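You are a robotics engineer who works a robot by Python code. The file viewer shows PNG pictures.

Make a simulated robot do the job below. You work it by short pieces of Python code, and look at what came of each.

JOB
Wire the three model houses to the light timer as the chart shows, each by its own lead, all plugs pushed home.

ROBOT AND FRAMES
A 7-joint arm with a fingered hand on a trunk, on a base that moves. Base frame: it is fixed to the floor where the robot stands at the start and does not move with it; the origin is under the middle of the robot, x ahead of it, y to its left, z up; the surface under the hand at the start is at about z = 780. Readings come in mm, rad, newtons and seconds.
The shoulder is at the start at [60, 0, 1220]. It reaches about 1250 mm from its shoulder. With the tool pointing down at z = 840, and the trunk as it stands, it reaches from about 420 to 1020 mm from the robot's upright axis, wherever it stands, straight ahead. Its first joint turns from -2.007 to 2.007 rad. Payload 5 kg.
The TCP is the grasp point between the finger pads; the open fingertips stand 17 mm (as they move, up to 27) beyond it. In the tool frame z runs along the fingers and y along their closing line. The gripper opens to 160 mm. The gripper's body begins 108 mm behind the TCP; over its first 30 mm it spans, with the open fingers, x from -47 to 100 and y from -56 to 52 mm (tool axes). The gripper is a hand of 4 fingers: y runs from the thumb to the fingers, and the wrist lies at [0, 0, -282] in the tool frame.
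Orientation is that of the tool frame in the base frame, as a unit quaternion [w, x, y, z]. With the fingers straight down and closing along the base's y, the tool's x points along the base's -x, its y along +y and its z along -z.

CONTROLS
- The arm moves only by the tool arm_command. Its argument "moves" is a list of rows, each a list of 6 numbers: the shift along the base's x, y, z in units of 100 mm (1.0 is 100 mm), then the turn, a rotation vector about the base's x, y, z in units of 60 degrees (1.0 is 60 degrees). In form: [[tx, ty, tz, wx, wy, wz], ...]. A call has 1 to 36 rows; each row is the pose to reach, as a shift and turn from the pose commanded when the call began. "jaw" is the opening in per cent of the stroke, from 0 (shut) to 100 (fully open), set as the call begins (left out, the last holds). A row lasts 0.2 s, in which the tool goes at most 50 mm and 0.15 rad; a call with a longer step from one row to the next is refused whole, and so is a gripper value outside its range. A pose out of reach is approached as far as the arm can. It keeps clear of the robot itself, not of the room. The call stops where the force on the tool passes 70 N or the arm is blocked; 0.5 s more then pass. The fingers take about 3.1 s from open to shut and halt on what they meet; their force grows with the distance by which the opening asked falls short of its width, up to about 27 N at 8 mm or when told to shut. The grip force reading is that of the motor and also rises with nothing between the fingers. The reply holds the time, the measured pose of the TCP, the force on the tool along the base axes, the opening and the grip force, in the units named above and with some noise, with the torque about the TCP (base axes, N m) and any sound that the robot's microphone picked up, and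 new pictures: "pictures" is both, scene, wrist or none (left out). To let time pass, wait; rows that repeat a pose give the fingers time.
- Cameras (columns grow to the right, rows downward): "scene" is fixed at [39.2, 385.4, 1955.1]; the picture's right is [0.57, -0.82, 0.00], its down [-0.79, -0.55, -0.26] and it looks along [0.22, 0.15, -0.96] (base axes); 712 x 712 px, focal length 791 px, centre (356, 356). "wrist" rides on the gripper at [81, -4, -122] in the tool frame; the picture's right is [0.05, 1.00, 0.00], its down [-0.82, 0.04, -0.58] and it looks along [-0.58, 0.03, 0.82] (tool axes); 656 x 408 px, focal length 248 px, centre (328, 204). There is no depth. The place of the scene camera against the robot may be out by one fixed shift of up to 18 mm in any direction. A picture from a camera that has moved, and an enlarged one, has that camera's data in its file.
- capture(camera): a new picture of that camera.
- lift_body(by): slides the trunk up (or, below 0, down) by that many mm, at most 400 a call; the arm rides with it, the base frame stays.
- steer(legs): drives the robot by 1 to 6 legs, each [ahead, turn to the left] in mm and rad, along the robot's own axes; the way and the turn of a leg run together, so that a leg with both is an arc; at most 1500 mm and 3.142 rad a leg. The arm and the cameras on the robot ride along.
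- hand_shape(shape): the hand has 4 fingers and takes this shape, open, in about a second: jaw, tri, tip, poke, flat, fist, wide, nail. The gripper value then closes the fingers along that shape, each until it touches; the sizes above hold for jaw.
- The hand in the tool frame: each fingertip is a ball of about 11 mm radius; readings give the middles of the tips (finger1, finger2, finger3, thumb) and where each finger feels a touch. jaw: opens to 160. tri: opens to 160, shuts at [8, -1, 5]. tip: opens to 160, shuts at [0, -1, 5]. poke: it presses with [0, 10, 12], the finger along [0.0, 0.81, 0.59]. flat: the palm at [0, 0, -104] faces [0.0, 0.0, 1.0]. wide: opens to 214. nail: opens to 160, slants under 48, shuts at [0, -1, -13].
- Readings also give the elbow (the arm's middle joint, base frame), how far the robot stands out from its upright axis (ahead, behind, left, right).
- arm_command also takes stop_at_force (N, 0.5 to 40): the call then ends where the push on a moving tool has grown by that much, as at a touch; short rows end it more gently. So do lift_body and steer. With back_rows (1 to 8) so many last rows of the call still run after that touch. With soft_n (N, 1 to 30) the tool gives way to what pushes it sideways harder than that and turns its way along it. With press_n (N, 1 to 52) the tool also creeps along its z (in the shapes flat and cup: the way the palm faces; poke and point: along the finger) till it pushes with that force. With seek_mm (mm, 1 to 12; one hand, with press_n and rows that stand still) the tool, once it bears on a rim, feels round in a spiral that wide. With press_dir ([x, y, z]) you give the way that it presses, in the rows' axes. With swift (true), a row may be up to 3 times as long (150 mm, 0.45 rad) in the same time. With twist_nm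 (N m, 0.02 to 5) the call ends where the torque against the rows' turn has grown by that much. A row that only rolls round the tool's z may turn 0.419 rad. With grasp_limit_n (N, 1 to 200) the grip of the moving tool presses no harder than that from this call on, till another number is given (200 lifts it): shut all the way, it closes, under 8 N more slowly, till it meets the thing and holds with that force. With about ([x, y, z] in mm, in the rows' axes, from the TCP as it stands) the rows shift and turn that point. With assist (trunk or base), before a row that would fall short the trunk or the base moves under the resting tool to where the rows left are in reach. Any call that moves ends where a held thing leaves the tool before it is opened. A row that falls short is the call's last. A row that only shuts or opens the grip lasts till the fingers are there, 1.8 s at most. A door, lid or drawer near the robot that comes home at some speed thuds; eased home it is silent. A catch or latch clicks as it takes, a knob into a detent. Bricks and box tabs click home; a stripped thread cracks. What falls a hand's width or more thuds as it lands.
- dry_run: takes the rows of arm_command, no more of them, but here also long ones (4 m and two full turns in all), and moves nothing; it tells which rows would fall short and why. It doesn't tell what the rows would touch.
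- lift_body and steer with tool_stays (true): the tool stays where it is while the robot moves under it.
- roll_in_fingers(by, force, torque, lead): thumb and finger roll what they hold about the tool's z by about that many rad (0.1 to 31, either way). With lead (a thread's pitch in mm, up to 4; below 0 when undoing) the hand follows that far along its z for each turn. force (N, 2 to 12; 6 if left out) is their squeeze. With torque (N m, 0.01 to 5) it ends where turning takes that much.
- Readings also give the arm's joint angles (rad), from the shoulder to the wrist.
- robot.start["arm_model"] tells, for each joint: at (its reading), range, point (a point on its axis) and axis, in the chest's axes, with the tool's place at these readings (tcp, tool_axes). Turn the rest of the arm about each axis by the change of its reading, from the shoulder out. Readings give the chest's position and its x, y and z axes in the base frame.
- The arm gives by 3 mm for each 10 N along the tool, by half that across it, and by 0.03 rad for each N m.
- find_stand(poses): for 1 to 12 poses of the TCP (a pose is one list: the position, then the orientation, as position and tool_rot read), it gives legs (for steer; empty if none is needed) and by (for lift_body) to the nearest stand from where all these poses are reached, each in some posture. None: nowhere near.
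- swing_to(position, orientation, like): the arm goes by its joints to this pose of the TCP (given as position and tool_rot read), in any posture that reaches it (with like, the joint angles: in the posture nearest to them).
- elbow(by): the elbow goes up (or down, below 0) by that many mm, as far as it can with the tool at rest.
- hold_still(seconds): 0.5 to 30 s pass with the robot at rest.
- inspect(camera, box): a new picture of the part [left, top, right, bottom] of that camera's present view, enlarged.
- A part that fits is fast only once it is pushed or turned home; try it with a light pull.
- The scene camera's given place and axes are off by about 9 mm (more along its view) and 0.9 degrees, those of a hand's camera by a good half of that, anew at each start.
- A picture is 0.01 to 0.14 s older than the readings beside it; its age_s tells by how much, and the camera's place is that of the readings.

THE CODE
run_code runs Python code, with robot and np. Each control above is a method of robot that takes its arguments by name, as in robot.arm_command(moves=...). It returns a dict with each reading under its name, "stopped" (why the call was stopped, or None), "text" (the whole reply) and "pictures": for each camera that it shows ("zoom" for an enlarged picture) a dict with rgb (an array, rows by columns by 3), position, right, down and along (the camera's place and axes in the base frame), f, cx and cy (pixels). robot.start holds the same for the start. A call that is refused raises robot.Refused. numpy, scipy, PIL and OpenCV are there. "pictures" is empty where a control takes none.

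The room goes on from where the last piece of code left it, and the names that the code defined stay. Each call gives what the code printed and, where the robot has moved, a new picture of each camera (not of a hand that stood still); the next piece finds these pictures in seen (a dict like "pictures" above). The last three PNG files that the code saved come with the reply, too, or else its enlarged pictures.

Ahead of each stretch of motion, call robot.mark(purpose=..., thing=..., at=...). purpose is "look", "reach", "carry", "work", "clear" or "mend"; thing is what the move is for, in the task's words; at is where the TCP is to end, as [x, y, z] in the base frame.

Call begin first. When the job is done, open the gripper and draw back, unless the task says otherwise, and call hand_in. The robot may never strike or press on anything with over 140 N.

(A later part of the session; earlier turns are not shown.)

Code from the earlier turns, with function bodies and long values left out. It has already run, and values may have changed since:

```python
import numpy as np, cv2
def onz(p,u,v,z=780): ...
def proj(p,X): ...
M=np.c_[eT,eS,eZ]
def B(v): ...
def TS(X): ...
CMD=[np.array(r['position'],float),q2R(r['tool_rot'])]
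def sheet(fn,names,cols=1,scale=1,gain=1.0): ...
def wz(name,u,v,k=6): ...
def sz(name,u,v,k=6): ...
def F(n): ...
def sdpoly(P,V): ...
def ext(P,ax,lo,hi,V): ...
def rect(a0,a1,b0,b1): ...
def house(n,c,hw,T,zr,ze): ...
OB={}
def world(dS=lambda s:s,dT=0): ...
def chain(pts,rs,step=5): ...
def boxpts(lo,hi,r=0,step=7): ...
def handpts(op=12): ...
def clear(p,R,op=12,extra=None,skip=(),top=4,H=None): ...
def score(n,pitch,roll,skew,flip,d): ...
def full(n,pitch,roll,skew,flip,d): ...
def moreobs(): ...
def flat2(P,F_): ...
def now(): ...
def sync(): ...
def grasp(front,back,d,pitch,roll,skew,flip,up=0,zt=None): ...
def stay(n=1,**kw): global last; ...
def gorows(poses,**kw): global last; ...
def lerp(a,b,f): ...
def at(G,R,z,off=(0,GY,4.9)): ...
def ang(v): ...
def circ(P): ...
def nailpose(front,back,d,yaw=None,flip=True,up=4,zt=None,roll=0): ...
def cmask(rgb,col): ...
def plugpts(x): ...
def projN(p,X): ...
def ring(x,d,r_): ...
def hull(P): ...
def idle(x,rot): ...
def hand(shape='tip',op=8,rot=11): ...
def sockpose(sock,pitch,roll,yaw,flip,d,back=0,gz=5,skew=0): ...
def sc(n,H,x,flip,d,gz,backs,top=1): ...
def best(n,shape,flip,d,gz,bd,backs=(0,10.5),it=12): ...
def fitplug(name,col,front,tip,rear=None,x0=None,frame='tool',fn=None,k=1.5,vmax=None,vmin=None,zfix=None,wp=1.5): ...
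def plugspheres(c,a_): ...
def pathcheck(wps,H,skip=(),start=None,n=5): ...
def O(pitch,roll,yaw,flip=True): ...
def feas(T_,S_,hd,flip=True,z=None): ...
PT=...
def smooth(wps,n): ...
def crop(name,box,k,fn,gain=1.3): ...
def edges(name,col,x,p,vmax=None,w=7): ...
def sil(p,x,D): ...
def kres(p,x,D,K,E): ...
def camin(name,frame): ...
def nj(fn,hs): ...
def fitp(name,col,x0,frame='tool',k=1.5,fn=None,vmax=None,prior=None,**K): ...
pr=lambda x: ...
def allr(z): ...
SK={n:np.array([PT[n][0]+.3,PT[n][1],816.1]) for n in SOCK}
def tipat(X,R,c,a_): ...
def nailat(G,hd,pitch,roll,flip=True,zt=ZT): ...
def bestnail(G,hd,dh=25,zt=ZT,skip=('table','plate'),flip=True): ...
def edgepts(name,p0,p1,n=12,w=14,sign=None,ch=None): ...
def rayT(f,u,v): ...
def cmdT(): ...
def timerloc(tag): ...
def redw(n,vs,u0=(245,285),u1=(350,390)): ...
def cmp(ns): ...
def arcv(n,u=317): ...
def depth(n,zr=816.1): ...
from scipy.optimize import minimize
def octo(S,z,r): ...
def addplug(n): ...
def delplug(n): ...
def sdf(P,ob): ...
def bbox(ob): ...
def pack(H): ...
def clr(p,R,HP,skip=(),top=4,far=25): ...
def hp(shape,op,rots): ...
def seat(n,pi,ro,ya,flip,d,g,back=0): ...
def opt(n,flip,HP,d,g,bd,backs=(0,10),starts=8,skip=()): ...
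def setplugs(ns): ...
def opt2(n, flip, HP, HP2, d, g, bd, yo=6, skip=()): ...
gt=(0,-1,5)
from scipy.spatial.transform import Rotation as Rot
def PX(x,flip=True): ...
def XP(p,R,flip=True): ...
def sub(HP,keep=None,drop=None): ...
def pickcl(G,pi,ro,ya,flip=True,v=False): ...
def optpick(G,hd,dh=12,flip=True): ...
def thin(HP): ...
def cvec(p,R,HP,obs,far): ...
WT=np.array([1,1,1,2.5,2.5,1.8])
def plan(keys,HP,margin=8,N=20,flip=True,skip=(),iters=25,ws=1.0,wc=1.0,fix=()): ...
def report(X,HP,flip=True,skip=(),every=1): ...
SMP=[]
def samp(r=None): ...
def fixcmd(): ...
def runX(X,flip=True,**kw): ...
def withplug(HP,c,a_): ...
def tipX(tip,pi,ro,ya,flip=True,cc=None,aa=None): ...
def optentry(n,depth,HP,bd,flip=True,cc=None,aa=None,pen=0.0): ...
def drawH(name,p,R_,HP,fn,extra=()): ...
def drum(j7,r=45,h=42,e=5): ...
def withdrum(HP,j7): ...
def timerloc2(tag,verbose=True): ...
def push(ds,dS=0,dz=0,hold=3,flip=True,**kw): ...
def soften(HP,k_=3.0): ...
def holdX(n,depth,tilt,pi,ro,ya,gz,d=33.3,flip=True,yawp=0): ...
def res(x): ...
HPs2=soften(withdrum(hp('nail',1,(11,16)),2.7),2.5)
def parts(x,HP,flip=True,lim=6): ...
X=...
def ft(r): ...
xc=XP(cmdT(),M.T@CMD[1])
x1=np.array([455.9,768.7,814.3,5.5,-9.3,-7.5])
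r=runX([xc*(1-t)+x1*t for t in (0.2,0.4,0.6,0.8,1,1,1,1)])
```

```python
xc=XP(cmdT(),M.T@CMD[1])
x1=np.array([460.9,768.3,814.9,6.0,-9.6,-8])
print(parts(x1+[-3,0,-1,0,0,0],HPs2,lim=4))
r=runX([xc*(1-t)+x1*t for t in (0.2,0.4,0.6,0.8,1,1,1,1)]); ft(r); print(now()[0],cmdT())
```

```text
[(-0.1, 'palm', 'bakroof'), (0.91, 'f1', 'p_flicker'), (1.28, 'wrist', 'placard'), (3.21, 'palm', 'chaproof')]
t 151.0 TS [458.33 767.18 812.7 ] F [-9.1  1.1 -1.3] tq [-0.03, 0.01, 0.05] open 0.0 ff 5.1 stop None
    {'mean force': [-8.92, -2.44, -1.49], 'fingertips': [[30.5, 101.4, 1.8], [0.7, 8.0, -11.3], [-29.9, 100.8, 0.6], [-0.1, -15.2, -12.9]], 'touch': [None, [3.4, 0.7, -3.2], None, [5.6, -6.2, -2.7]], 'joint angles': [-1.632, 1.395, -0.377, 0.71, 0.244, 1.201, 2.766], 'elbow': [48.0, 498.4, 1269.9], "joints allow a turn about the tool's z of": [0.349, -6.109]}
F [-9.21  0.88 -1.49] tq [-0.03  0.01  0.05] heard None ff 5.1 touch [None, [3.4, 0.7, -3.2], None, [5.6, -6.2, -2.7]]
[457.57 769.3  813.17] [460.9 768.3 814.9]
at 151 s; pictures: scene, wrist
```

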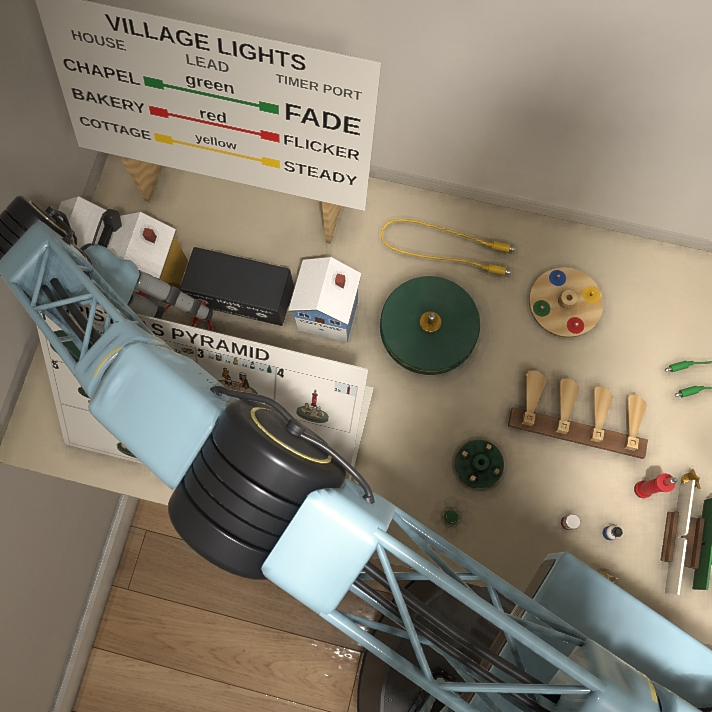

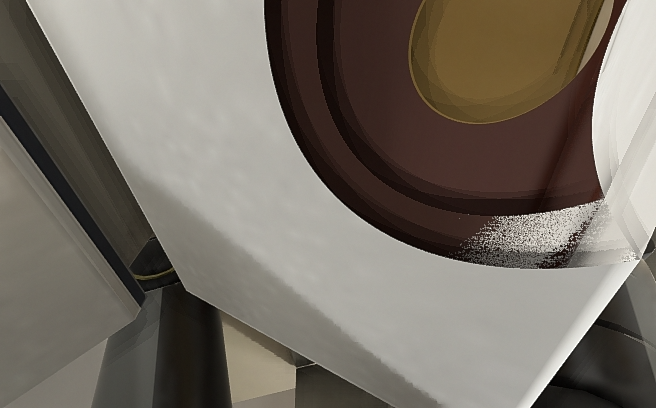

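```python
xc=XP(cmdT(),M.T@CMD[1])
x1=np.array([465.9,768.2,815.7,6.6,-9.6,-8.2])
r=runX([xc*(1-t)+x1*t for t in (0.2,0.4,0.6,0.8,1,1,1,1)]); ft(r); print(now()[0],cmdT())
```

```text
t 152.7 TS [461.68 766.98 813.8 ] F [-9.61 -0.53 -1.4 ] tq [-0.0, 0.05, 0.04] open 0.0 ff 5.1 stop None
    {'mean force': [-8.98, -3.74, -1.88], 'fingertips': [[30.5, 101.4, 1.8], [0.7, 8.0, -11.3], [-29.9, 100.8, 0.6], [-0.1, -15.2, -12.9]], 'touch': [None, [2.4, 0.6, -2.8], None, [5.5, -6.0, -1.0]], 'joint angles': [-1.628, 1.396, -0.379, 0.707, 0.244, 1.201, 2.77], 'elbow': [45.9, 500.5, 1268.2], "joints allow a turn about the tool's z of": [0.349, -6.109], 'heard': 'snap'}
F [-9.72 -0.32 -1.88] tq [-0.    0.05  0.04] heard snap ff 5.1 touch [None, [2.4, 0.6, -2.8], None, [5.5, -6.0, -1.0]]
[462.93 768.   814.63] [465.9 768.2 815.7]
at 153 s; pictures: scene, wrist
```

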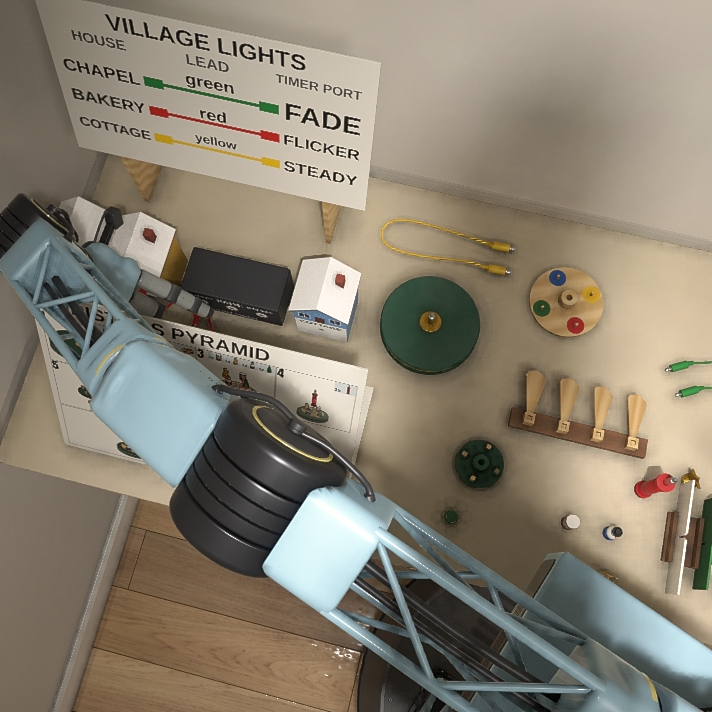

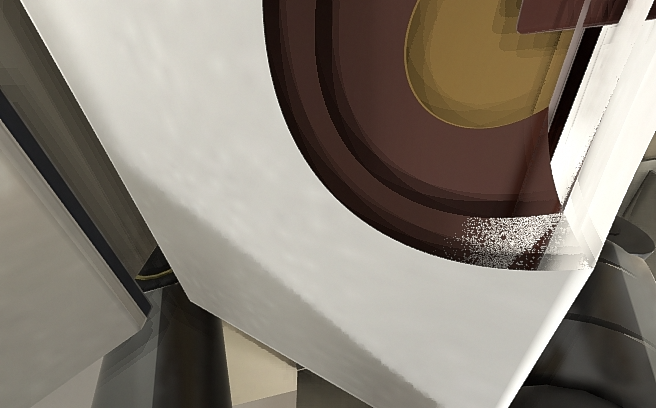

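```python
xc=XP(cmdT(),M.T@CMD[1])
x1=xc+[-5,0,-0.6,-0.8,0,0]
r=runX([(xc+x1)/2,x1,x1,x1,x1]); ft(r)
if (M.T@np.array(r['mean force']))[0]>1.0:
    robot.mark(purpose='clear',thing='red plug in the bakery',at=list(B([460,768,832])))
    r=runX([x1,x1,x1+[0,0,5,-0.3,0,0],x1+[-1,0,16,-1.8,0.5,0]],jaw=8); samp()
```

```text
t 153.8 TS [461.47 767.27 813.5 ] F [-1.2   1.63 -1.1 ] tq [0.0, 0.06, 0.06] open 0.0 ff 4.0 stop None
    {'mean force': [-2.35, 0.37, -1.79], 'fingertips': [[30.5, 101.4, 1.8], [0.7, 8.0, -11.3], [-29.9, 100.8, 0.6], [-0.1, -15.2, -12.9]], 'touch': [None, [3.0, 1.0, -4.5], None, [5.8, -5.8, -0.6]], 'joint angles': [-1.63, 1.391, -0.377, 0.716, 0.243, 1.197, 2.768], 'elbow': [47.5, 495.7, 1269.6], "joints allow a turn about the tool's z of": [0.349, -6.109]}
F [-2.07  1.18 -1.79] tq [0.   0.06 0.06] heard None ff 4.0 touch [None, [3.0, 1.0, -4.5], None, [5.8, -5.8, -0.6]]
at 154 s; pictures: scene, wrist
```

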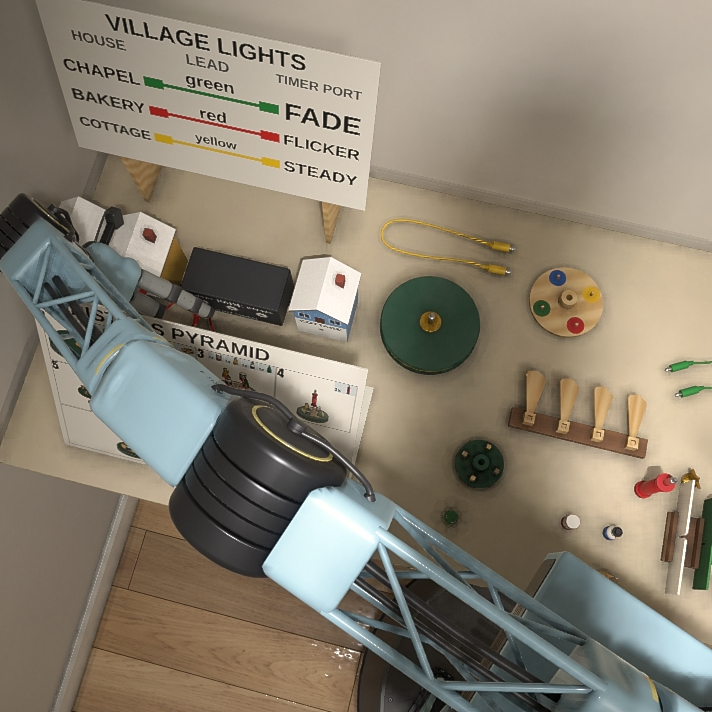

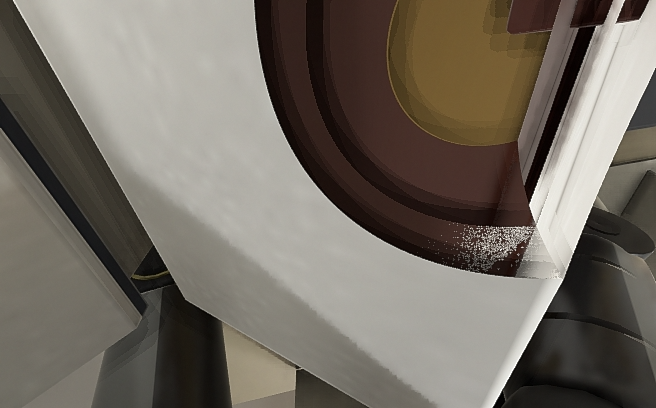

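```python
xc=XP(cmdT(),M.T@CMD[1])
x1=xc+[-3,0,0,-0.4,0,0]
r=runX([(xc+x1)/2,x1,x1,x1,x1]); ft(r)
if (M.T@np.array(r['mean force']))[0]>1.0:
    robot.mark(purpose='clear',thing='red plug in the bakery',at=list(B([458,768,832])))
    r=runX([x1,x1,x1+[0,0,5,-0.3,0,0],x1+[-1,0,16,-1.8,0.5,0]],jaw=8); samp()
```

```text
t 154.9 TS [460.46 765.73 814.2 ] F [ 3.42 -0.01 -0.9 ] tq [-0.04, 0.04, 0.02] open 0.0 ff 5.0 stop None
    {'mean force': [3.46, 1.65, -0.93], 'fingertips': [[30.5, 101.4, 1.8], [0.7, 8.0, -11.3], [-29.9, 100.8, 0.6], [-0.5, -14.1, -12.3]], 'touch': [None, [2.9, -0.1, -3.7], None, [5.1, -4.5, -1.7]], 'joint angles': [-1.628, 1.391, -0.374, 0.712, 0.246, 1.206, 2.766], 'elbow': [47.8, 498.4, 1269.5], "joints allow a turn about the tool's z of": [0.349, -6.109]}
F [ 3.82  0.32 -0.93] tq [-0.04  0.04  0.02] heard None ff 5.0 touch [None, [2.9, -0.1, -3.7], None, [5.1, -4.5, -1.7]]
t 157.3 TS [457.81 768.34 830.  ] F [-0.44 -0.58  0.7 ] tq [-0.02, -0.0, 0.01] open 13.0 ff 0.1 stop None
    {'fingertips': [[29.6, 123.6, -14.7], [0.0, 17.0, -11.7], [-29.7, 124.8, -15.7], [0.1, -18.4, -13.7]], 'joint angles': [-1.618, 1.367, -0.358, 0.724, 0.26, 1.218, 2.754], 'elbow': [53.4, 495.5, 1281.7], "joints allow a turn about the tool's z of": [0.349, -6.109]}
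n 2 last [ 0.3  1.8  0.2 -0.3 -0.1  0.1] [ 0.9  0.1 -1.1 -0.1 -0.2  0.1] mean [ 0.59  0.95 -0.47 -0.2  -0.18  0.07]
at 157 s; pictures: scene, wrist
```

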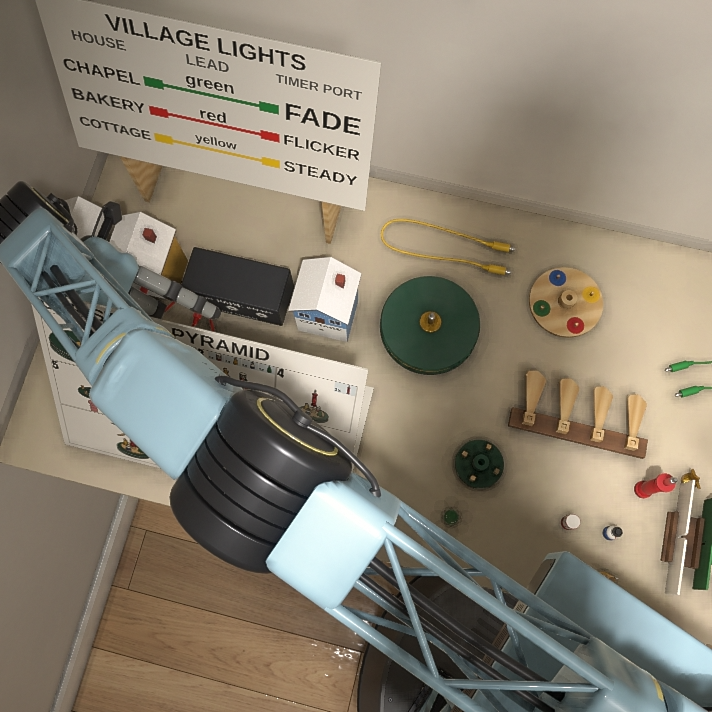

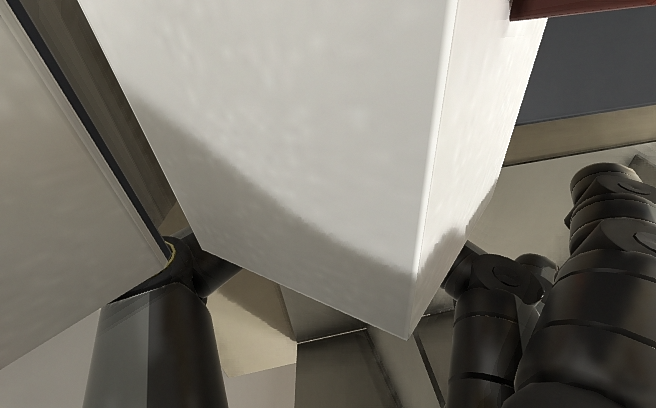

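```python
fixcmd(); setplugs(['flicker','bakery','fade'])
OB['wall']=(1,933,1200,OB['wall'][3]); OB['placard']=(1,399.5,821,OB['placard'][3])
def drumx(ang):
    return drum(np.radians(72.6-ang)-1.267)
def hpt(op,rots,ang=5,soft=0):
    A,N=sub(hp('tip',op,rots),drop=['wrist']); D=drumx(ang); return soften((np.vstack([A,D]),np.r_[N,['wrist']*len(D)]),soft)
HT=hpt(6,(13,20)); HTo=hpt(14,(0,))
for pi in (24,28,32,36,40,45):
    f_=lambda x:-min(min(6,clr(*seat('chapel',pi,x[0],x[1],True,33.5,gt,b),HT,top=1)[0][0]) for b in (0,10))
    s=minimize(f_,[-1,-2],method='Nelder-Mead',bounds=[(-8,6),(-8,4)],options=dict(maxfev=80,xatol=.1,fatol=.05,initial_simplex=[[-1,-2],[1,-2],[-1,-5]]))
    x=np.r_[seat('chapel',pi,*s.x,True,33.5,gt,0)[0],pi,s.x]
    print(x.round(1),parts(x,HT),'| back',parts(x-[10,0,0,0,0,0],HT),'| open',parts(x,HTo,lim=0))
```

```text
cmd [457.49 769.15 830.63   3.81  -9.27  -8.16]
[459.1 859.6 820.7  24.   -3.2  -2.3] [(-2.44, 'f1', 'p_bakery'), (-2.42, 'th', 'wall'), (-2.36, 'f1', 'bak'), (-1.84, 'cam', 'spire'), (5.87, 'wrist', 'wall')] | back [(-2.44, 'f1', 'p_bakery'), (-2.42, 'th', 'wall'), (2.36, 'f1', 's_bakery'), (5.87, 'wrist', 'wall')] | open [(-4.01, 'th', 'wall'), (-2.37, 'f3', 'rib2'), (-1.84, 'cam', 'spire')]
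[458.8 859.5 820.6  28.   -2.4  -2.3] [(-1.76, 'th', 'wall'), (-1.73, 'f1', 'bak'), (-1.7, 'f1', 'p_bakery')] | back [(-1.76, 'th', 'wall'), (-1.7, 'f1', 'p_bakery'), (2.63, 'f1', 's_bakery'), (3.18, 'palm', 'placard')] | open [(-3.75, 'f3', 'rib2'), (-3.35, 'th', 'wall')]
[458.5 859.5 820.4  32.   -1.6  -2.2] [(-1.07, 'f1', 'p_bakery'), (-1.07, 'th', 'wall'), (-0.98, 'f1', 'bak'), (4.71, 'f3', 'plate')] | back [(-1.07, 'f1', 'p_bakery'), (-1.07, 'th', 'wall'), (0.85, 'palm', 'placard'), (2.82, 'f1', 's_bakery'), (4.71, 'f3', 'plate')] | open [(-4.95, 'f3', 'rib2'), (-2.67, 'th', 'wall')]
[458.2 859.4 820.2  36.   -0.8  -1.9] [(-0.5, 'f1', 'bak'), (-0.44, 'f1', 'p_bakery'), (-0.31, 'th', 'wall'), (1.86, 'f3', 'plate')] | back [(-0.55, 'palm', 'placard'), (-0.44, 'f1', 'p_bakery'), (-0.31, 'th', 'wall'), (1.86, 'f3', 'plate'), (3.18, 'f1', 's_bakery')] | open [(-5.69, 'f3', 'rib2'), (-1.91, 'th', 'wall')]
[457.9 859.3 819.9  40.   -0.1  -1. ] [(-0.76, 'f1', 'bak'), (-0.37, 'f3', 'plate'), (0.33, 'f1', 'p_bakery'), (0.69, 'th', 'wall'), (3.63, 'f3', 'table'), (5.63, 'palm', 'placard')] | back [(-0.81, 'palm', 'placard'), (-0.67, 'f3', 'plate'), (0.33, 'f1', 'p_bakery'), (0.69, 'th', 'wall'), (3.63, 'f3', 'table'), (3.99, 'f1', 's_bakery')] | open [(-5.34, 'f3', 'rib2'), (-0.91, 'th', 'wall')]
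[457.6 859.3 819.7  45.   -1.1   0. ] [(-0.81, 'f1', 'bak'), (0.65, 'th', 'wall'), (0.87, 'f3', 'plate'), (3.46, 'f3', 'table'), (4.02, 'f1', 'p_bakery'), (4.93, 'palm', 'placard')] | back [(-0.84, 'f3', 'plate'), (-0.81, 'palm', 'placard'), (0.65, 'th', 'wall'), (3.46, 'f3', 'table'), (4.02, 'f1', 'p_bakery')] | open [(-3.55, 'f3', 'rib2'), (-0.95, 'th', 'wall')]
at 157 s; pictures: none, as the robot has not moved
```

```python
setplugs(['flicker','bakery'])
sz('m_g',682,380,6); sheet('o.png',['m_g'],scale=1.5,gain=1.1)
f=F('m_g'); print([np.round(proj(f,B(PT[k_])),1) for k_ in ('g1t','g1f','g1b','g2b')])
sheet('o2.png',['W1'],scale=2,gain=1.1)
```

```text
[array([432.3, 298.3]), array([467.1, 287.5]), array([564.5, 259.5]), array([624.7, 411.9])]
at 157 s; pictures: o.png, o2.png
```

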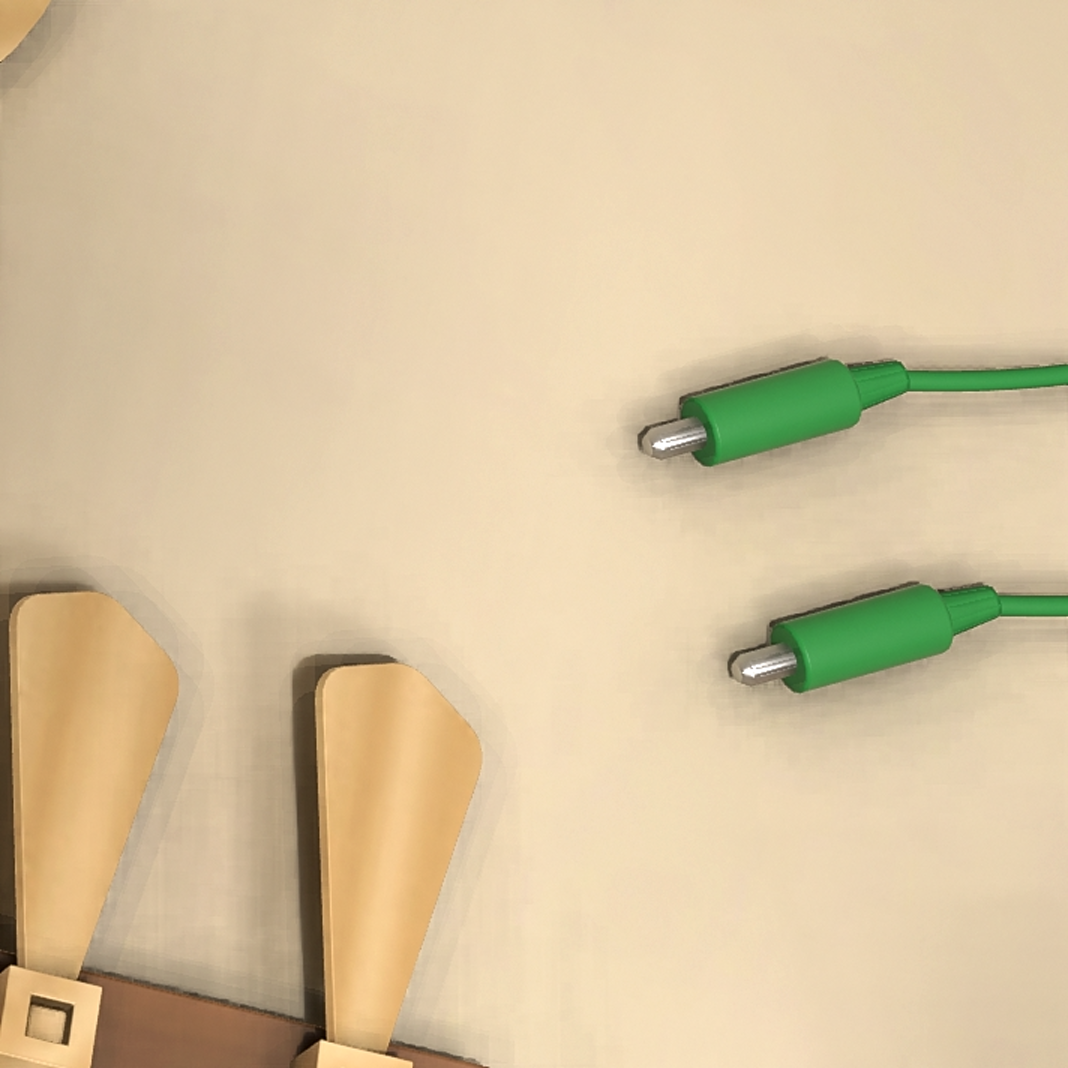

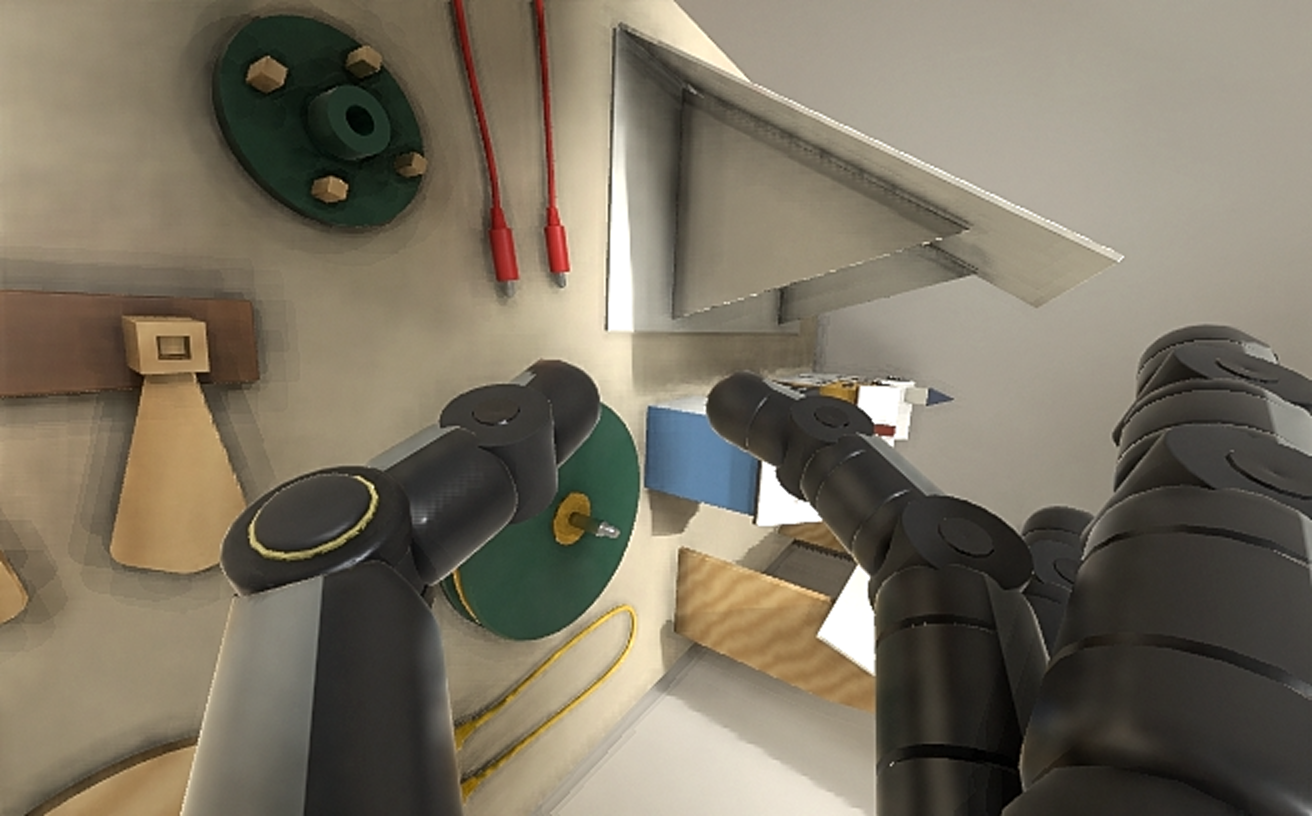

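```python
def rect(a,b,w):
    a=np.array(a[:2],float);b=np.array(b[:2],float);u=(b-a)/np.linalg.norm(b-a);n=np.array([-u[1],u[0]])*w
    return [tuple(a+n),tuple(b+n),tuple(b-n),tuple(a-n)]
def loose(name,front,rear,z0=780):
    front=np.array(front[:2],float);rear=np.array(rear[:2],float);u=(front-rear)/np.linalg.norm(front-rear)
    OB['l_'+name]=(2,z0,z0+11.5,rect(front,front-26*u,4)); OB['ls_'+name]=(2,z0,z0+9.3,rect(front-26*u,front-36*u,2.5))
def unloose(name): OB.pop('l_'+name,None); OB.pop('ls_'+name,None)
ug=(PT['g1f']-PT['g1b'])[:2]; ug/=np.linalg.norm(ug); hd=np.degrees(np.arctan2(ug[1],ug[0])); print(hd)
loose('g2',PT['g2b'][:2]+26*ug,PT['g2b'])
G=PT['g1f'][:2]-35.5*ug; print(G)
for ya in (0,8,14,20):
    for ro in (-3,0,2):
        print(ya,ro,*pickcl(G,0,ro,hd+ya,v=True)[2:])
sheet('o.png',['g','W0'],cols=2,scale=1,gain=1.1)
```

```text
120.11461380542103
[588.49 -54.47]
0 -3 [(-4.98, 'th', 'ls_g2'), (-1.07, 'th', 'l_g2')] [(-5.02, 'f1', 'table')] [(-4.98, 'th', 'ls_g2')]
0 0 [(-2.9, 'th', 'ls_g2'), (0.24, 'th', 'l_g2')] [(-10.54, 'f1', 'table')] [(-2.9, 'th', 'ls_g2')]
0 2 [(-1.49, 'th', 'ls_g2'), (1.18, 'th', 'l_g2')] [(-14.22, 'f1', 'table')] [(-1.49, 'th', 'ls_g2')]
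8 -3 [(-3.03, 'th', 'ls_g2'), (3.99, 'th', 'l_g2')] [(-5.02, 'f1', 'table')] [(-3.03, 'th', 'ls_g2')]
8 0 [(-1.37, 'th', 'ls_g2'), (4.57, 'th', 'l_g2')] [(-10.54, 'f1', 'table')] [(-1.37, 'th', 'ls_g2')]
8 2 [(-0.18, 'th', 'ls_g2'), (5.08, 'th', 'l_g2')] [(-14.22, 'f1', 'table')] [(-0.18, 'th', 'ls_g2')]
14 -3 [(-0.23, 'th', 'ls_g2'), (7.46, 'th', 'l_g2')] [(-5.02, 'f1', 'table')] [(-0.23, 'th', 'ls_g2')]
14 0 [(1.02, 'th', 'ls_g2'), (7.86, 'th', 'l_g2')] [(-10.54, 'f1', 'table')] [(1.02, 'th', 'ls_g2')]
14 2 [(1.96, 'th', 'ls_g2'), (8.23, 'th', 'l_g2')] [(-14.22, 'f1', 'table')] [(1.96, 'th', 'ls_g2')]
20 -3 [(2.87, 'th', 'ls_g2'), (10.65, 'th', 'l_g2')] [(-5.02, 'f1', 'table')] [(2.62, 'th', 'table')]
20 0 [(3.8, 'th', 'ls_g2'), (10.95, 'th', 'l_g2')] [(-10.54, 'f1', 'table')] [(3.68, 'f2', 'table')]
20 2 [(4.53, 'th', 'ls_g2'), (11.23, 'th', 'l_g2')] [(-14.22, 'f1', 'table')] [(2.56, 'f2', 'table')]
Traceback (most recent call last):
  File "code153", line 14, in <module>
    sheet('o.png',['g','W0'],cols=2,scale=1,gain=1.1)
    ~~~~~^^^^^^^^^^^^^^^^^^^^^^^^^^^^^^^^^^^^^^^^^^^^
  File "code12", line 13, in sheet
    Image.fromarray(np.vstack([np.hstack(ims[i:i+cols]) for i in range(0,len(ims),cols)])).save(fn)
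                               ~~~~~~~~~^^^^^^^^^^^^^^^
ValueError: all the input array dimensions except for the concatenation axis must match exactly, but along dimension 0, the array at index 0 has size 712 and the array at index 1 has size 408
at 157 s; pictures: none, as the robot has not moved
```

```python
xc=XP(cmdT(),M.T@CMD[1])
HPo=withdrum(hp('nail',16,(0,)),2.6)
xh=np.array([G[0],G[1],835,2,-1,hd+12])
Xa=plan([xc,[455,735,865,-3,-10,-8],[470,680,905,-7,-10,-8],[490,620,990,-6,-6,-4],[505,540,1040,-4,-3,10]],HPo,margin=12,N=12)
report(Xa,HPo)
from scipy.interpolate import CubicSpline,PchipInterpolator
def spline(keys,step=42,rstep=7.5,ease=(0,3)):
    K=np.array(keys,float); s=np.r_[0,np.cumsum(np.linalg.norm(np.diff(K,axis=0)*WT,axis=1))]
    sp=CubicSpline(s,K,bc_type='natural'); t=np.linspace(0,s[-1],600); Y=sp(t)
    d=np.maximum(np.linalg.norm(np.diff(Y[:,:3],axis=0),axis=1)/step,np.linalg.norm(np.diff(Y[:,3:],axis=0),axis=1)/rstep)
    L=np.r_[0,np.cumsum(d)]; n=int(np.ceil(L[-1]+ease[0]*.5+ease[1]*.5))
    v=np.ones(n)
    for i in range(ease[0]): v[i]=(i+1)/(ease[0]+1)
    for i in range(ease[1]): v[-1-i]=min(v[-1-i],(i+1)/(ease[1]+1))
    q=np.cumsum(v); q=q/q[-1]*L[-1]
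    return sp(np.interp(q,L,t))
Xb=spline([Xa[-2],Xa[-1],[540,300,1060,0,0,65],[575,50,980,1,0,118],xh+[-1,8,45,0,0,0],xh])[1:]
print(len(Xb)); report(Xb,HPo,every=3)
def dryX(X,flip=True):
    p0,R0=CMD; rows=[]
    for x in X:
        p,R_=PX(x,flip); rows.append(list((B(p)-p0)/100)+list(Rot.from_matrix((M@R_)@R0.T).as_rotvec()/np.radians(60)))
    r=robot.dry_run(moves=rows); print(r['text'][-600:]); return r
XX=np.vstack([Xa[1:-1],Xb]); print(len(XX),np.abs(np.diff(XX,axis=0)).max(0))
dryX(XX[-36:]);
```

```text
0 [457.5, 769.1, 830.6, 3.8, -9.3, -8.2] [(8.47, 'palm', 'tower'), (10.76, 'link6', 'placard')] mid 12.36
1 [459.9, 750.3, 845.9, 2.0, -8.7, -5.1] [(11.16, 'th', 'chaproof'), (14.03, 'th', 'bakroof')] mid 11.83
2 [462.6, 731.4, 861.4, 0.3, -8.2, -2.2] [(11.85, 'th', 'bakroof'), (14.01, 'blk', 'placard')] mid 11.46
3 [465.5, 712.5, 877.3, -1.2, -7.7, 0.4] [(10.58, 'blk', 'placard'), (11.07, 'th', 'bakroof')] mid 9.66
4 [468.6, 693.4, 894.0, -2.3, -7.1, 2.6] [(11.09, 'th', 'bakroof'), (11.91, 'blk', 'placard')] mid 13.96
5 [472.2, 674.3, 911.2, -3.1, -6.6, 4.4] [(16.16, 'blk', 'placard'), (23.33, 'th', 'bakroof')] mid 19.45
6 [476.2, 655.2, 928.8, -3.6, -6.1, 5.8] [(25.9, 'blk', 'placard'), (41.87, 'f1', 'cotroof')] mid 33.84
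7 [480.5, 636.1, 946.8, -4.0, -5.6, 6.9] [(25, '', '')] mid 25
8 [485.1, 616.9, 965.1, -4.2, -5.0, 7.8] [(25, '', '')] mid 25
9 [489.9, 597.7, 983.7, -4.2, -4.5, 8.5] [(25, '', '')] mid 25
10 [494.9, 578.5, 1002.4, -4.2, -4.0, 9.1] [(25, '', '')] mid 25
11 [499.9, 559.2, 1021.2, -4.1, -3.5, 9.5] [(25, '', '')] mid 25
12 [505.0, 540.0, 1040.0, -4.0, -3.0, 10.0] [(80.4, 'cam', 'chart')] mid 25
21
0 [514.8, 492.5, 1067.1, -3.4, -2.0, 15.9] [(78.43, 'cam', 'chart')] mid 79.02
3 [528.3, 398.1, 1075.6, -1.6, -0.8, 38.1] [(86.28, 'cam', 'chart')] mid 25
6 [537.9, 317.2, 1063.4, -0.2, -0.1, 60.4] [(25, '', '')] mid 25
9 [549.3, 229.4, 1045.6, 0.5, 0.4, 82.7] [(25, '', '')] mid 25
12 [564.5, 123.6, 1015.2, 0.7, 0.4, 105.0] [(25, '', '')] mid 25
15 [579.7, 14.6, 956.8, 1.3, -0.3, 123.7] [(25, '', '')] mid 25
18 [587.9, -50.1, 865.9, 2.0, -1.0, 132.3] [(25, '', '')] mid 25
32 [14.92 66.75 45.92  1.72  1.49  7.44]
every row is in reach
fingertips at the last pose, as now bent (base frame): [[601.0, 279.0, 852.0], [578.0, 170.0, 846.0], [655.0, 253.0, 850.0], [562.0, 138.0, 848.0]]
at 157 s; pictures: scene, wrist
```

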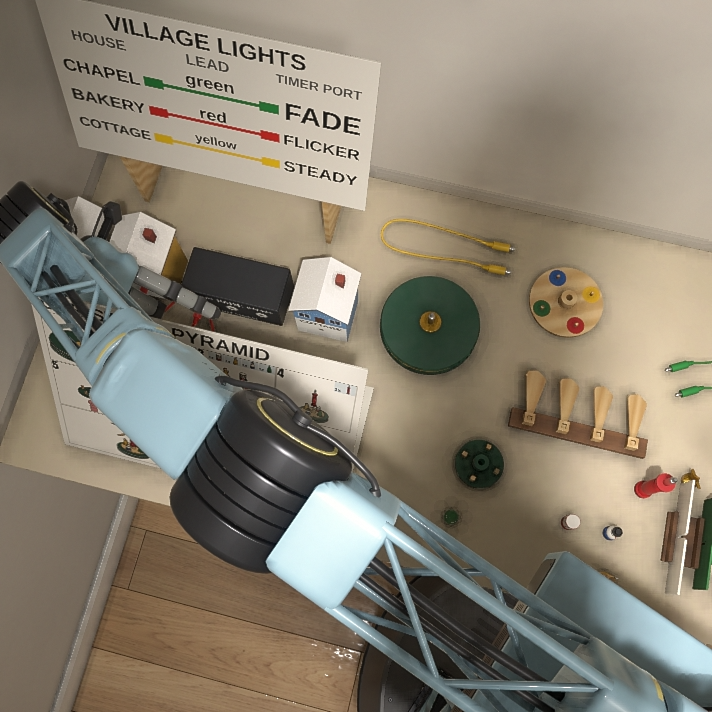

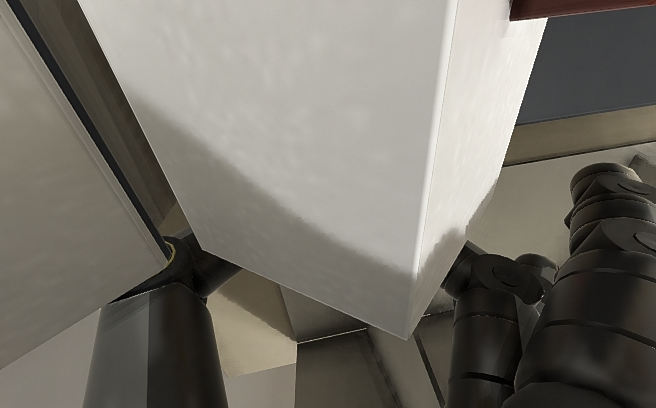

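```python
Xb=spline([Xa[-3],Xa[-1]+[0,0,-8,0,0,0],[535,300,1035,0,0,65],[575,50,960,1,0,118],xh+[-1,8,40,0,0,0],xh],step=44)
XX=np.vstack([(Xa[0]+Xa[1])/2,Xa[1:-2],Xb]); print(len(XX),np.linalg.norm(np.diff(XX[:,:3],axis=0),axis=1).max(),np.linalg.norm(np.diff(XX[:,3:],axis=0),axis=1).max())
mn=min(clr(*PX(x),HPo,top=1)[0][0] for x in XX[1:]); print(mn)
if mn>8 and len(XX)<=36:
    robot.mark(purpose='reach',thing='first green plug',at=list(B([G[0],G[1],780])))
    r=runX(XX,jaw=10); SMP.clear(); samp()
    wz('n1',329,171,2.5); wz('n0',328,204,1.01)
```

```text
33 42.88847878279177 7.311959475184118
10.58
t 164.3 TS [589.7  -57.45 835.  ] F [ 1.24  0.17 -0.1 ] tq [0.0, 0.01, 0.02] open 15.9 ff 0.2 stop None
    {'fingertips': [[29.6, 123.6, -14.7], [0.5, 18.2, -12.3], [-29.7, 124.8, -15.7], [0.6, -20.1, -13.9]], 'joint angles': [-0.143, 0.77, 0.155, 2.114, -0.267, 0.286, -0.581], 'elbow': [432.0, 60.7, 1546.9], "joints allow a turn about the tool's z of": [4.887, -3.316]}
n 2 last [ 1.  -2.   3.  -0.1 -0.1 -0.1] [ 1.2 -3.   0.  -0.2  0.  -0.1] mean [ 1.1  -2.47  1.49 -0.15 -0.03 -0.08]
at 164 s; pictures: scene, wrist, 437_zoom.png, 438_zoom.png
```

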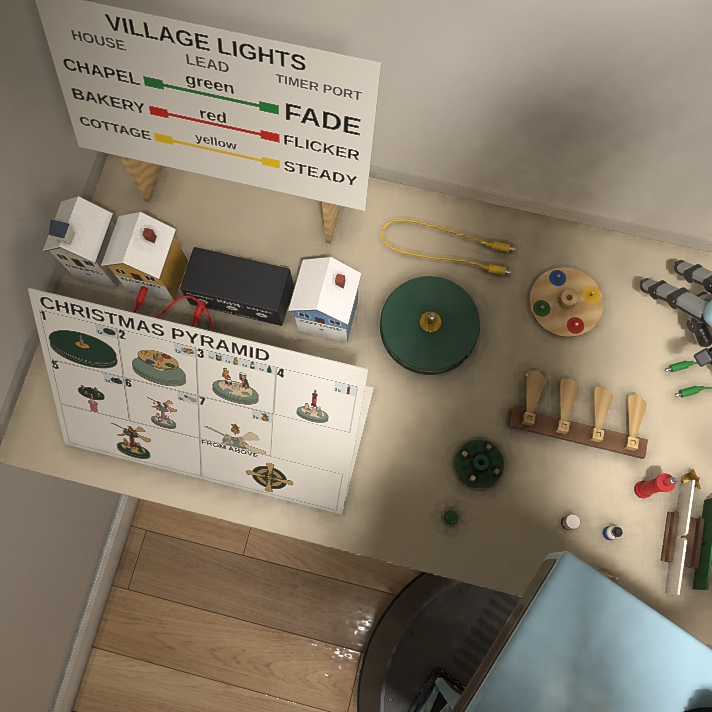

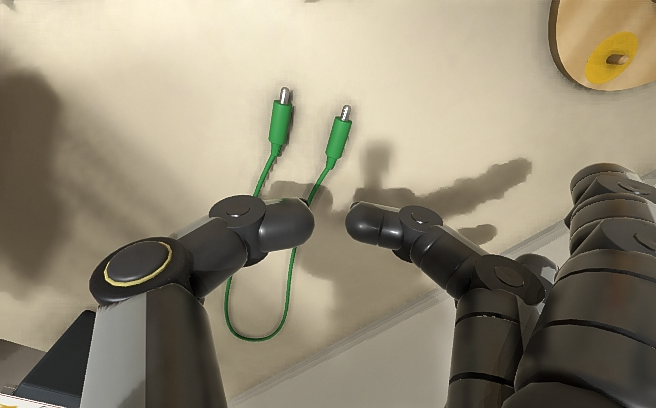

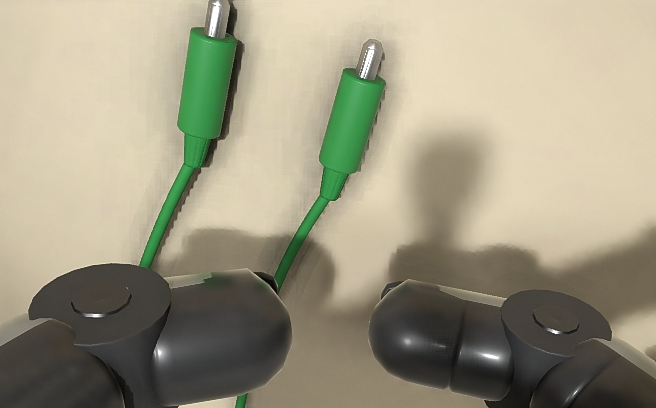

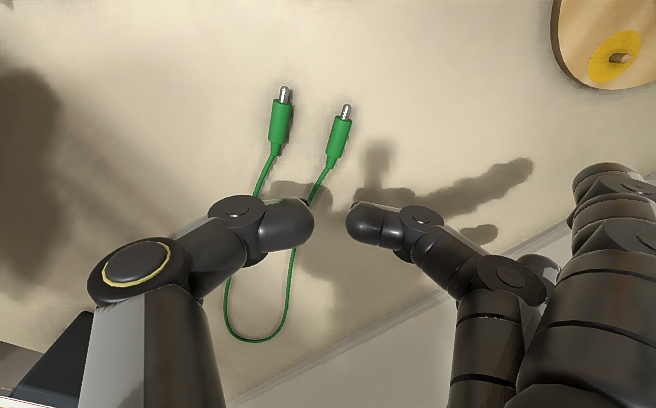

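```python
sz('n_r',195,305,5); 
wz('n2',337,140,6)
sheet('o.png',['n_r'],scale=1.5,gain=1.4); sheet('o2.png',['n2'],scale=1.5,gain=1.1)
```

```text
at 164 s; pictures: o.png, o2.png
```

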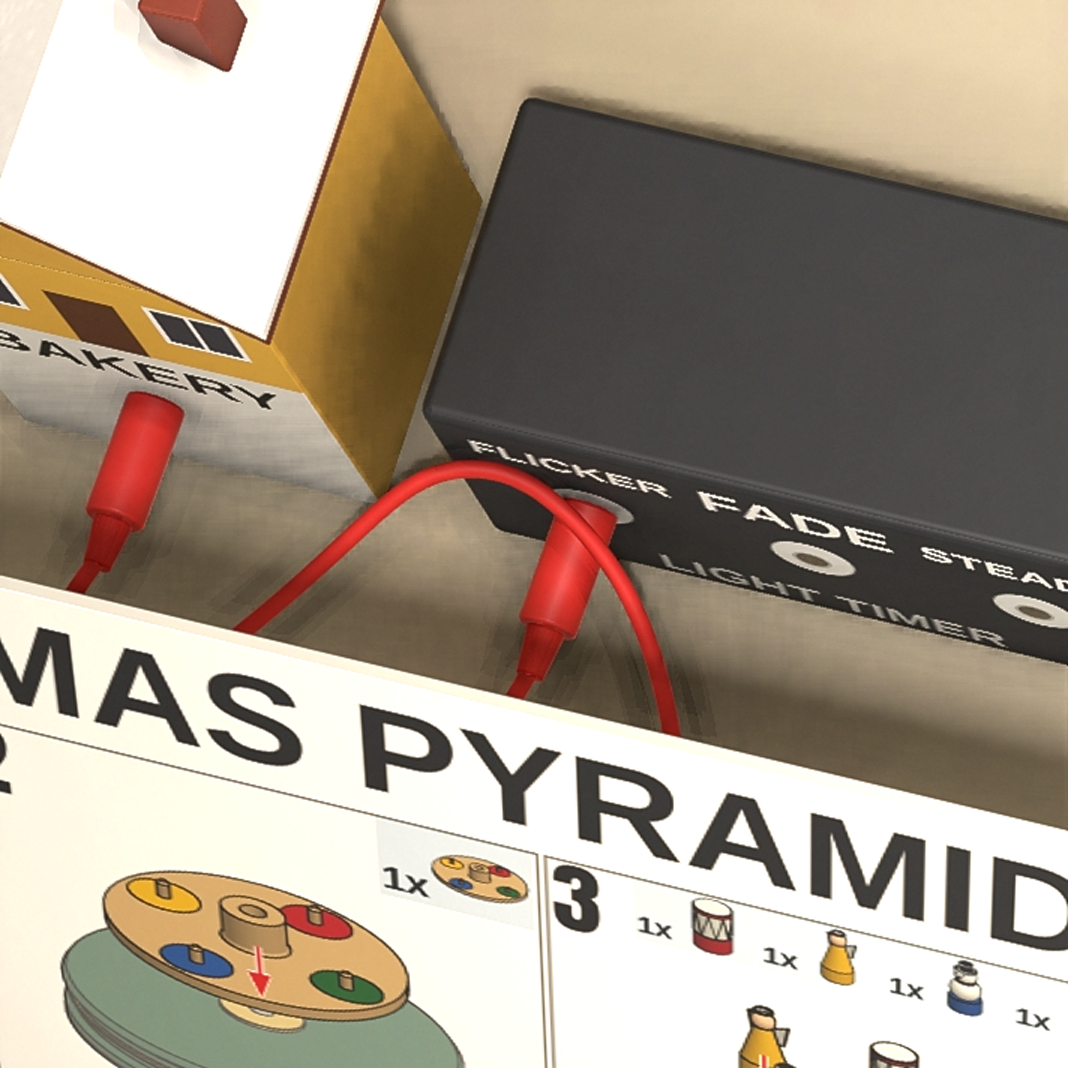

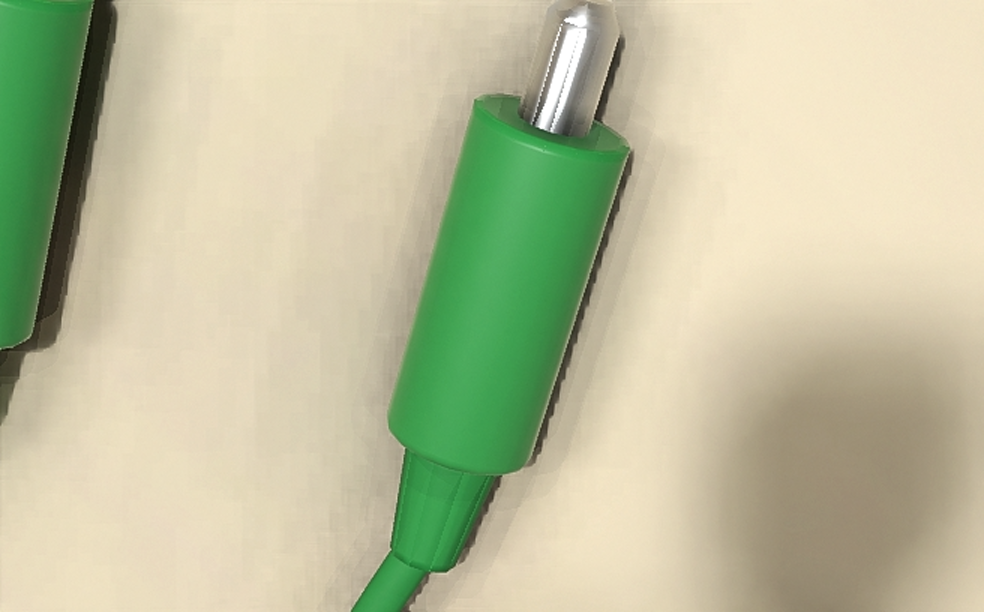

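```python
fixcmd()
def plugontable(n,fr,rr,se=None,k=1.5,z0=780):
    f=F(n); off=cmdT()-TS(f['tp'])
    g=lambda uv,z:TS(onz(f,uv[0]/k,uv[1]/k,z-off[2]))+off
    return g
g=plugontable('n2',0,0)
# axis points from the middles of the outline
a0=g(((473+630)/2,(103+150)/2),786); a1=g(((388+527)/2,(420+468)/2),786); se=g((422,562),786)
ft_=g((548,148),791.6); rt=g((456,470),791.8)
print(a0,a1,se,ft_,rt,np.linalg.norm(a0-a1),np.linalg.norm(ft_-rt))
u_=(a0-a1)[:2]; u_/=np.linalg.norm(u_); hd=np.degrees(np.arctan2(u_[1],u_[0]))
rear=a1[:2]+u_*((rt-a1)[:2]@u_); G=rear-9.3*u_; print(hd,rear,G)
R_=O(2,-1,hd+11); pg=np.r_[G,780.2]-R_@np.array([0,-2,0])*[1,1,0]; xg=np.r_[pg,2,-1,hd+11]; print(xg)
xc=XP(cmdT(),M.T@CMD[1])
X=[xc*.6+xg*.4,xg+[0,0,17,0,0,0],xg+[0,0,8,0,0,0],xg+[0,0,4,0,0,0]]
r=runX(X); samp(); wz('n3',329,185,4.6)
```

```text
cmd [589.59 -56.94 836.49   1.87  -0.92 132.03]
[571.13 -24.81 786.  ] [583.86 -47.   786.  ] [589.11 -56.24 786.  ] [570.68 -25.29 791.6 ] [583.43 -47.05 791.8 ] 25.57373114797726 25.21897518939194
119.83532424583524 [583.77 -46.85] [588.4  -54.92]
[589.91 -53.61 780.2    2.    -1.   130.84]
t 165.4 TS [589.3  -53.98 782.3 ] F [-0.18 -0.47 -0.5 ] tq [0.01, 0.06, 0.0] open 16.0 ff 0.1 stop None
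    {'fingertips': [[29.6, 123.6, -14.7], [0.5, 18.2, -12.3], [-29.7, 124.8, -15.7], [0.6, -20.1, -13.9]], 'joint angles': [-0.183, 0.876, 0.117, 2.082, -0.272, 0.211, -0.552], 'elbow': [467.9, 80.4, 1507.8], "joints allow a turn about the tool's z of": [4.887, -3.316]}
n 4 last [ 0.   1.4 -1.1 -0.1  0.3  0. ] [-0.6 -0.4 -1.9 -0.2  0.3  0.2] mean [-0.15  0.25 -0.76 -0.08  0.15  0.05]
at 165 s; pictures: scene, wrist, 445_zoom.png
```

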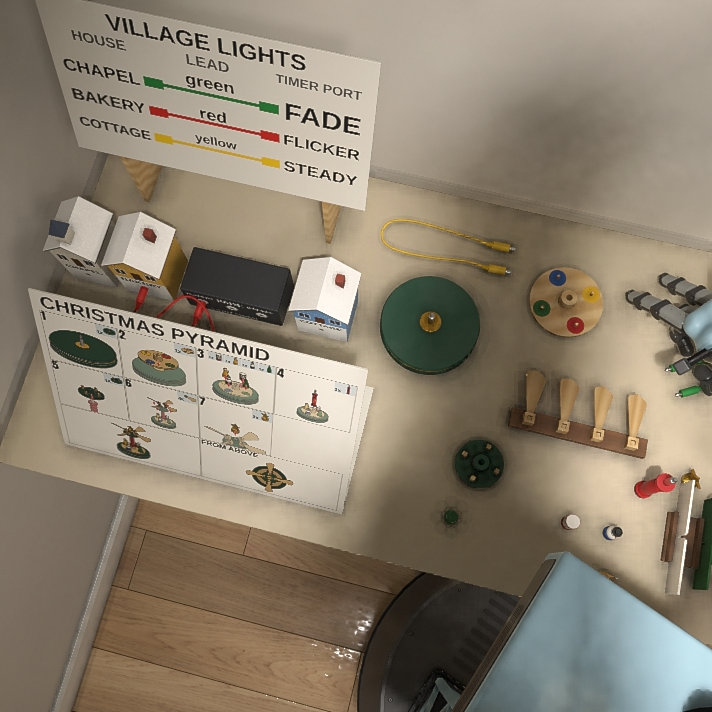

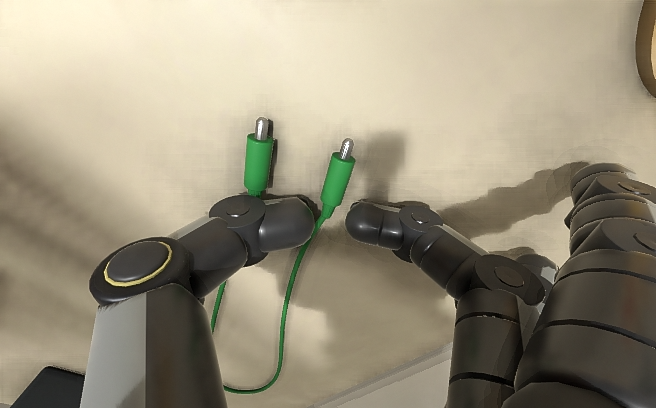

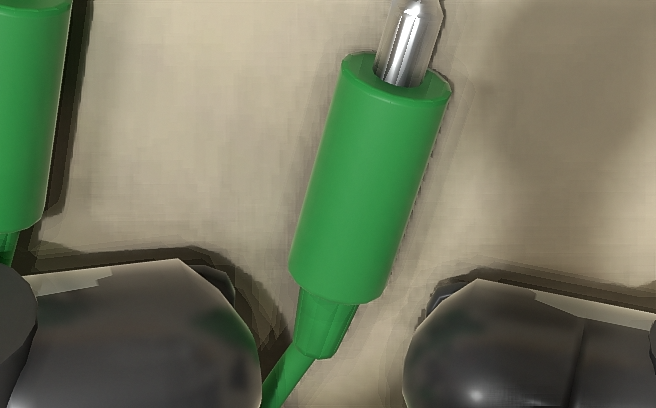

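```python
f=F('n3'); zt=782.9; off=np.array([0,0,zt-TS(f['tp'])[2]])
rr=TS(onz(f,335,303,791.8-off[2]))+off; p=TS(f['tp'])+off; R_=M.T@f['tR']; p[2]=780
q=R_.T@(rr-[0,0,5.8]-p); print(q)
xc=XP(cmdT(),M.T@CMD[1]); sh=R_@np.array([q[0]-9.5,0,0]); sh[2]=-1
x=xc+np.r_[sh,0,0,0]
r=runX([x]*4,press_n=3,press_dir=[0,0,-1])
if r['wrist_force'][2]>1.2:
    r=stay(5,jaw=0,grasp_limit_n=5,press_n=3,press_dir=[0,0,-1]); wz('n4',329,171,4.6)
```

```text
[ 7.6  -0.88 -5.74]
t 166.7 TS [590.5  -54.76 778.5 ] F [-0.39 -0.17  1.  ] tq [0.0, -0.02, -0.03] open 15.7 ff 0.0 stop None
    {'mean force': [0.17, -0.11, 0.25], 'fingertips': [[29.6, 123.6, -14.7], [0.5, 18.2, -12.3], [-29.7, 124.8, -15.7], [0.0, -21.2, -14.8]], 'touch': [None, None, None, [-0.4, -23.1, -2.6]], 'joint angles': [-0.183, 0.885, 0.113, 2.075, -0.274, 0.208, -0.553], 'elbow': [466.6, 78.7, 1503.3], "joints allow a turn about the tool's z of": [4.887, -3.316]}
at 167 s; pictures: scene, wrist
```

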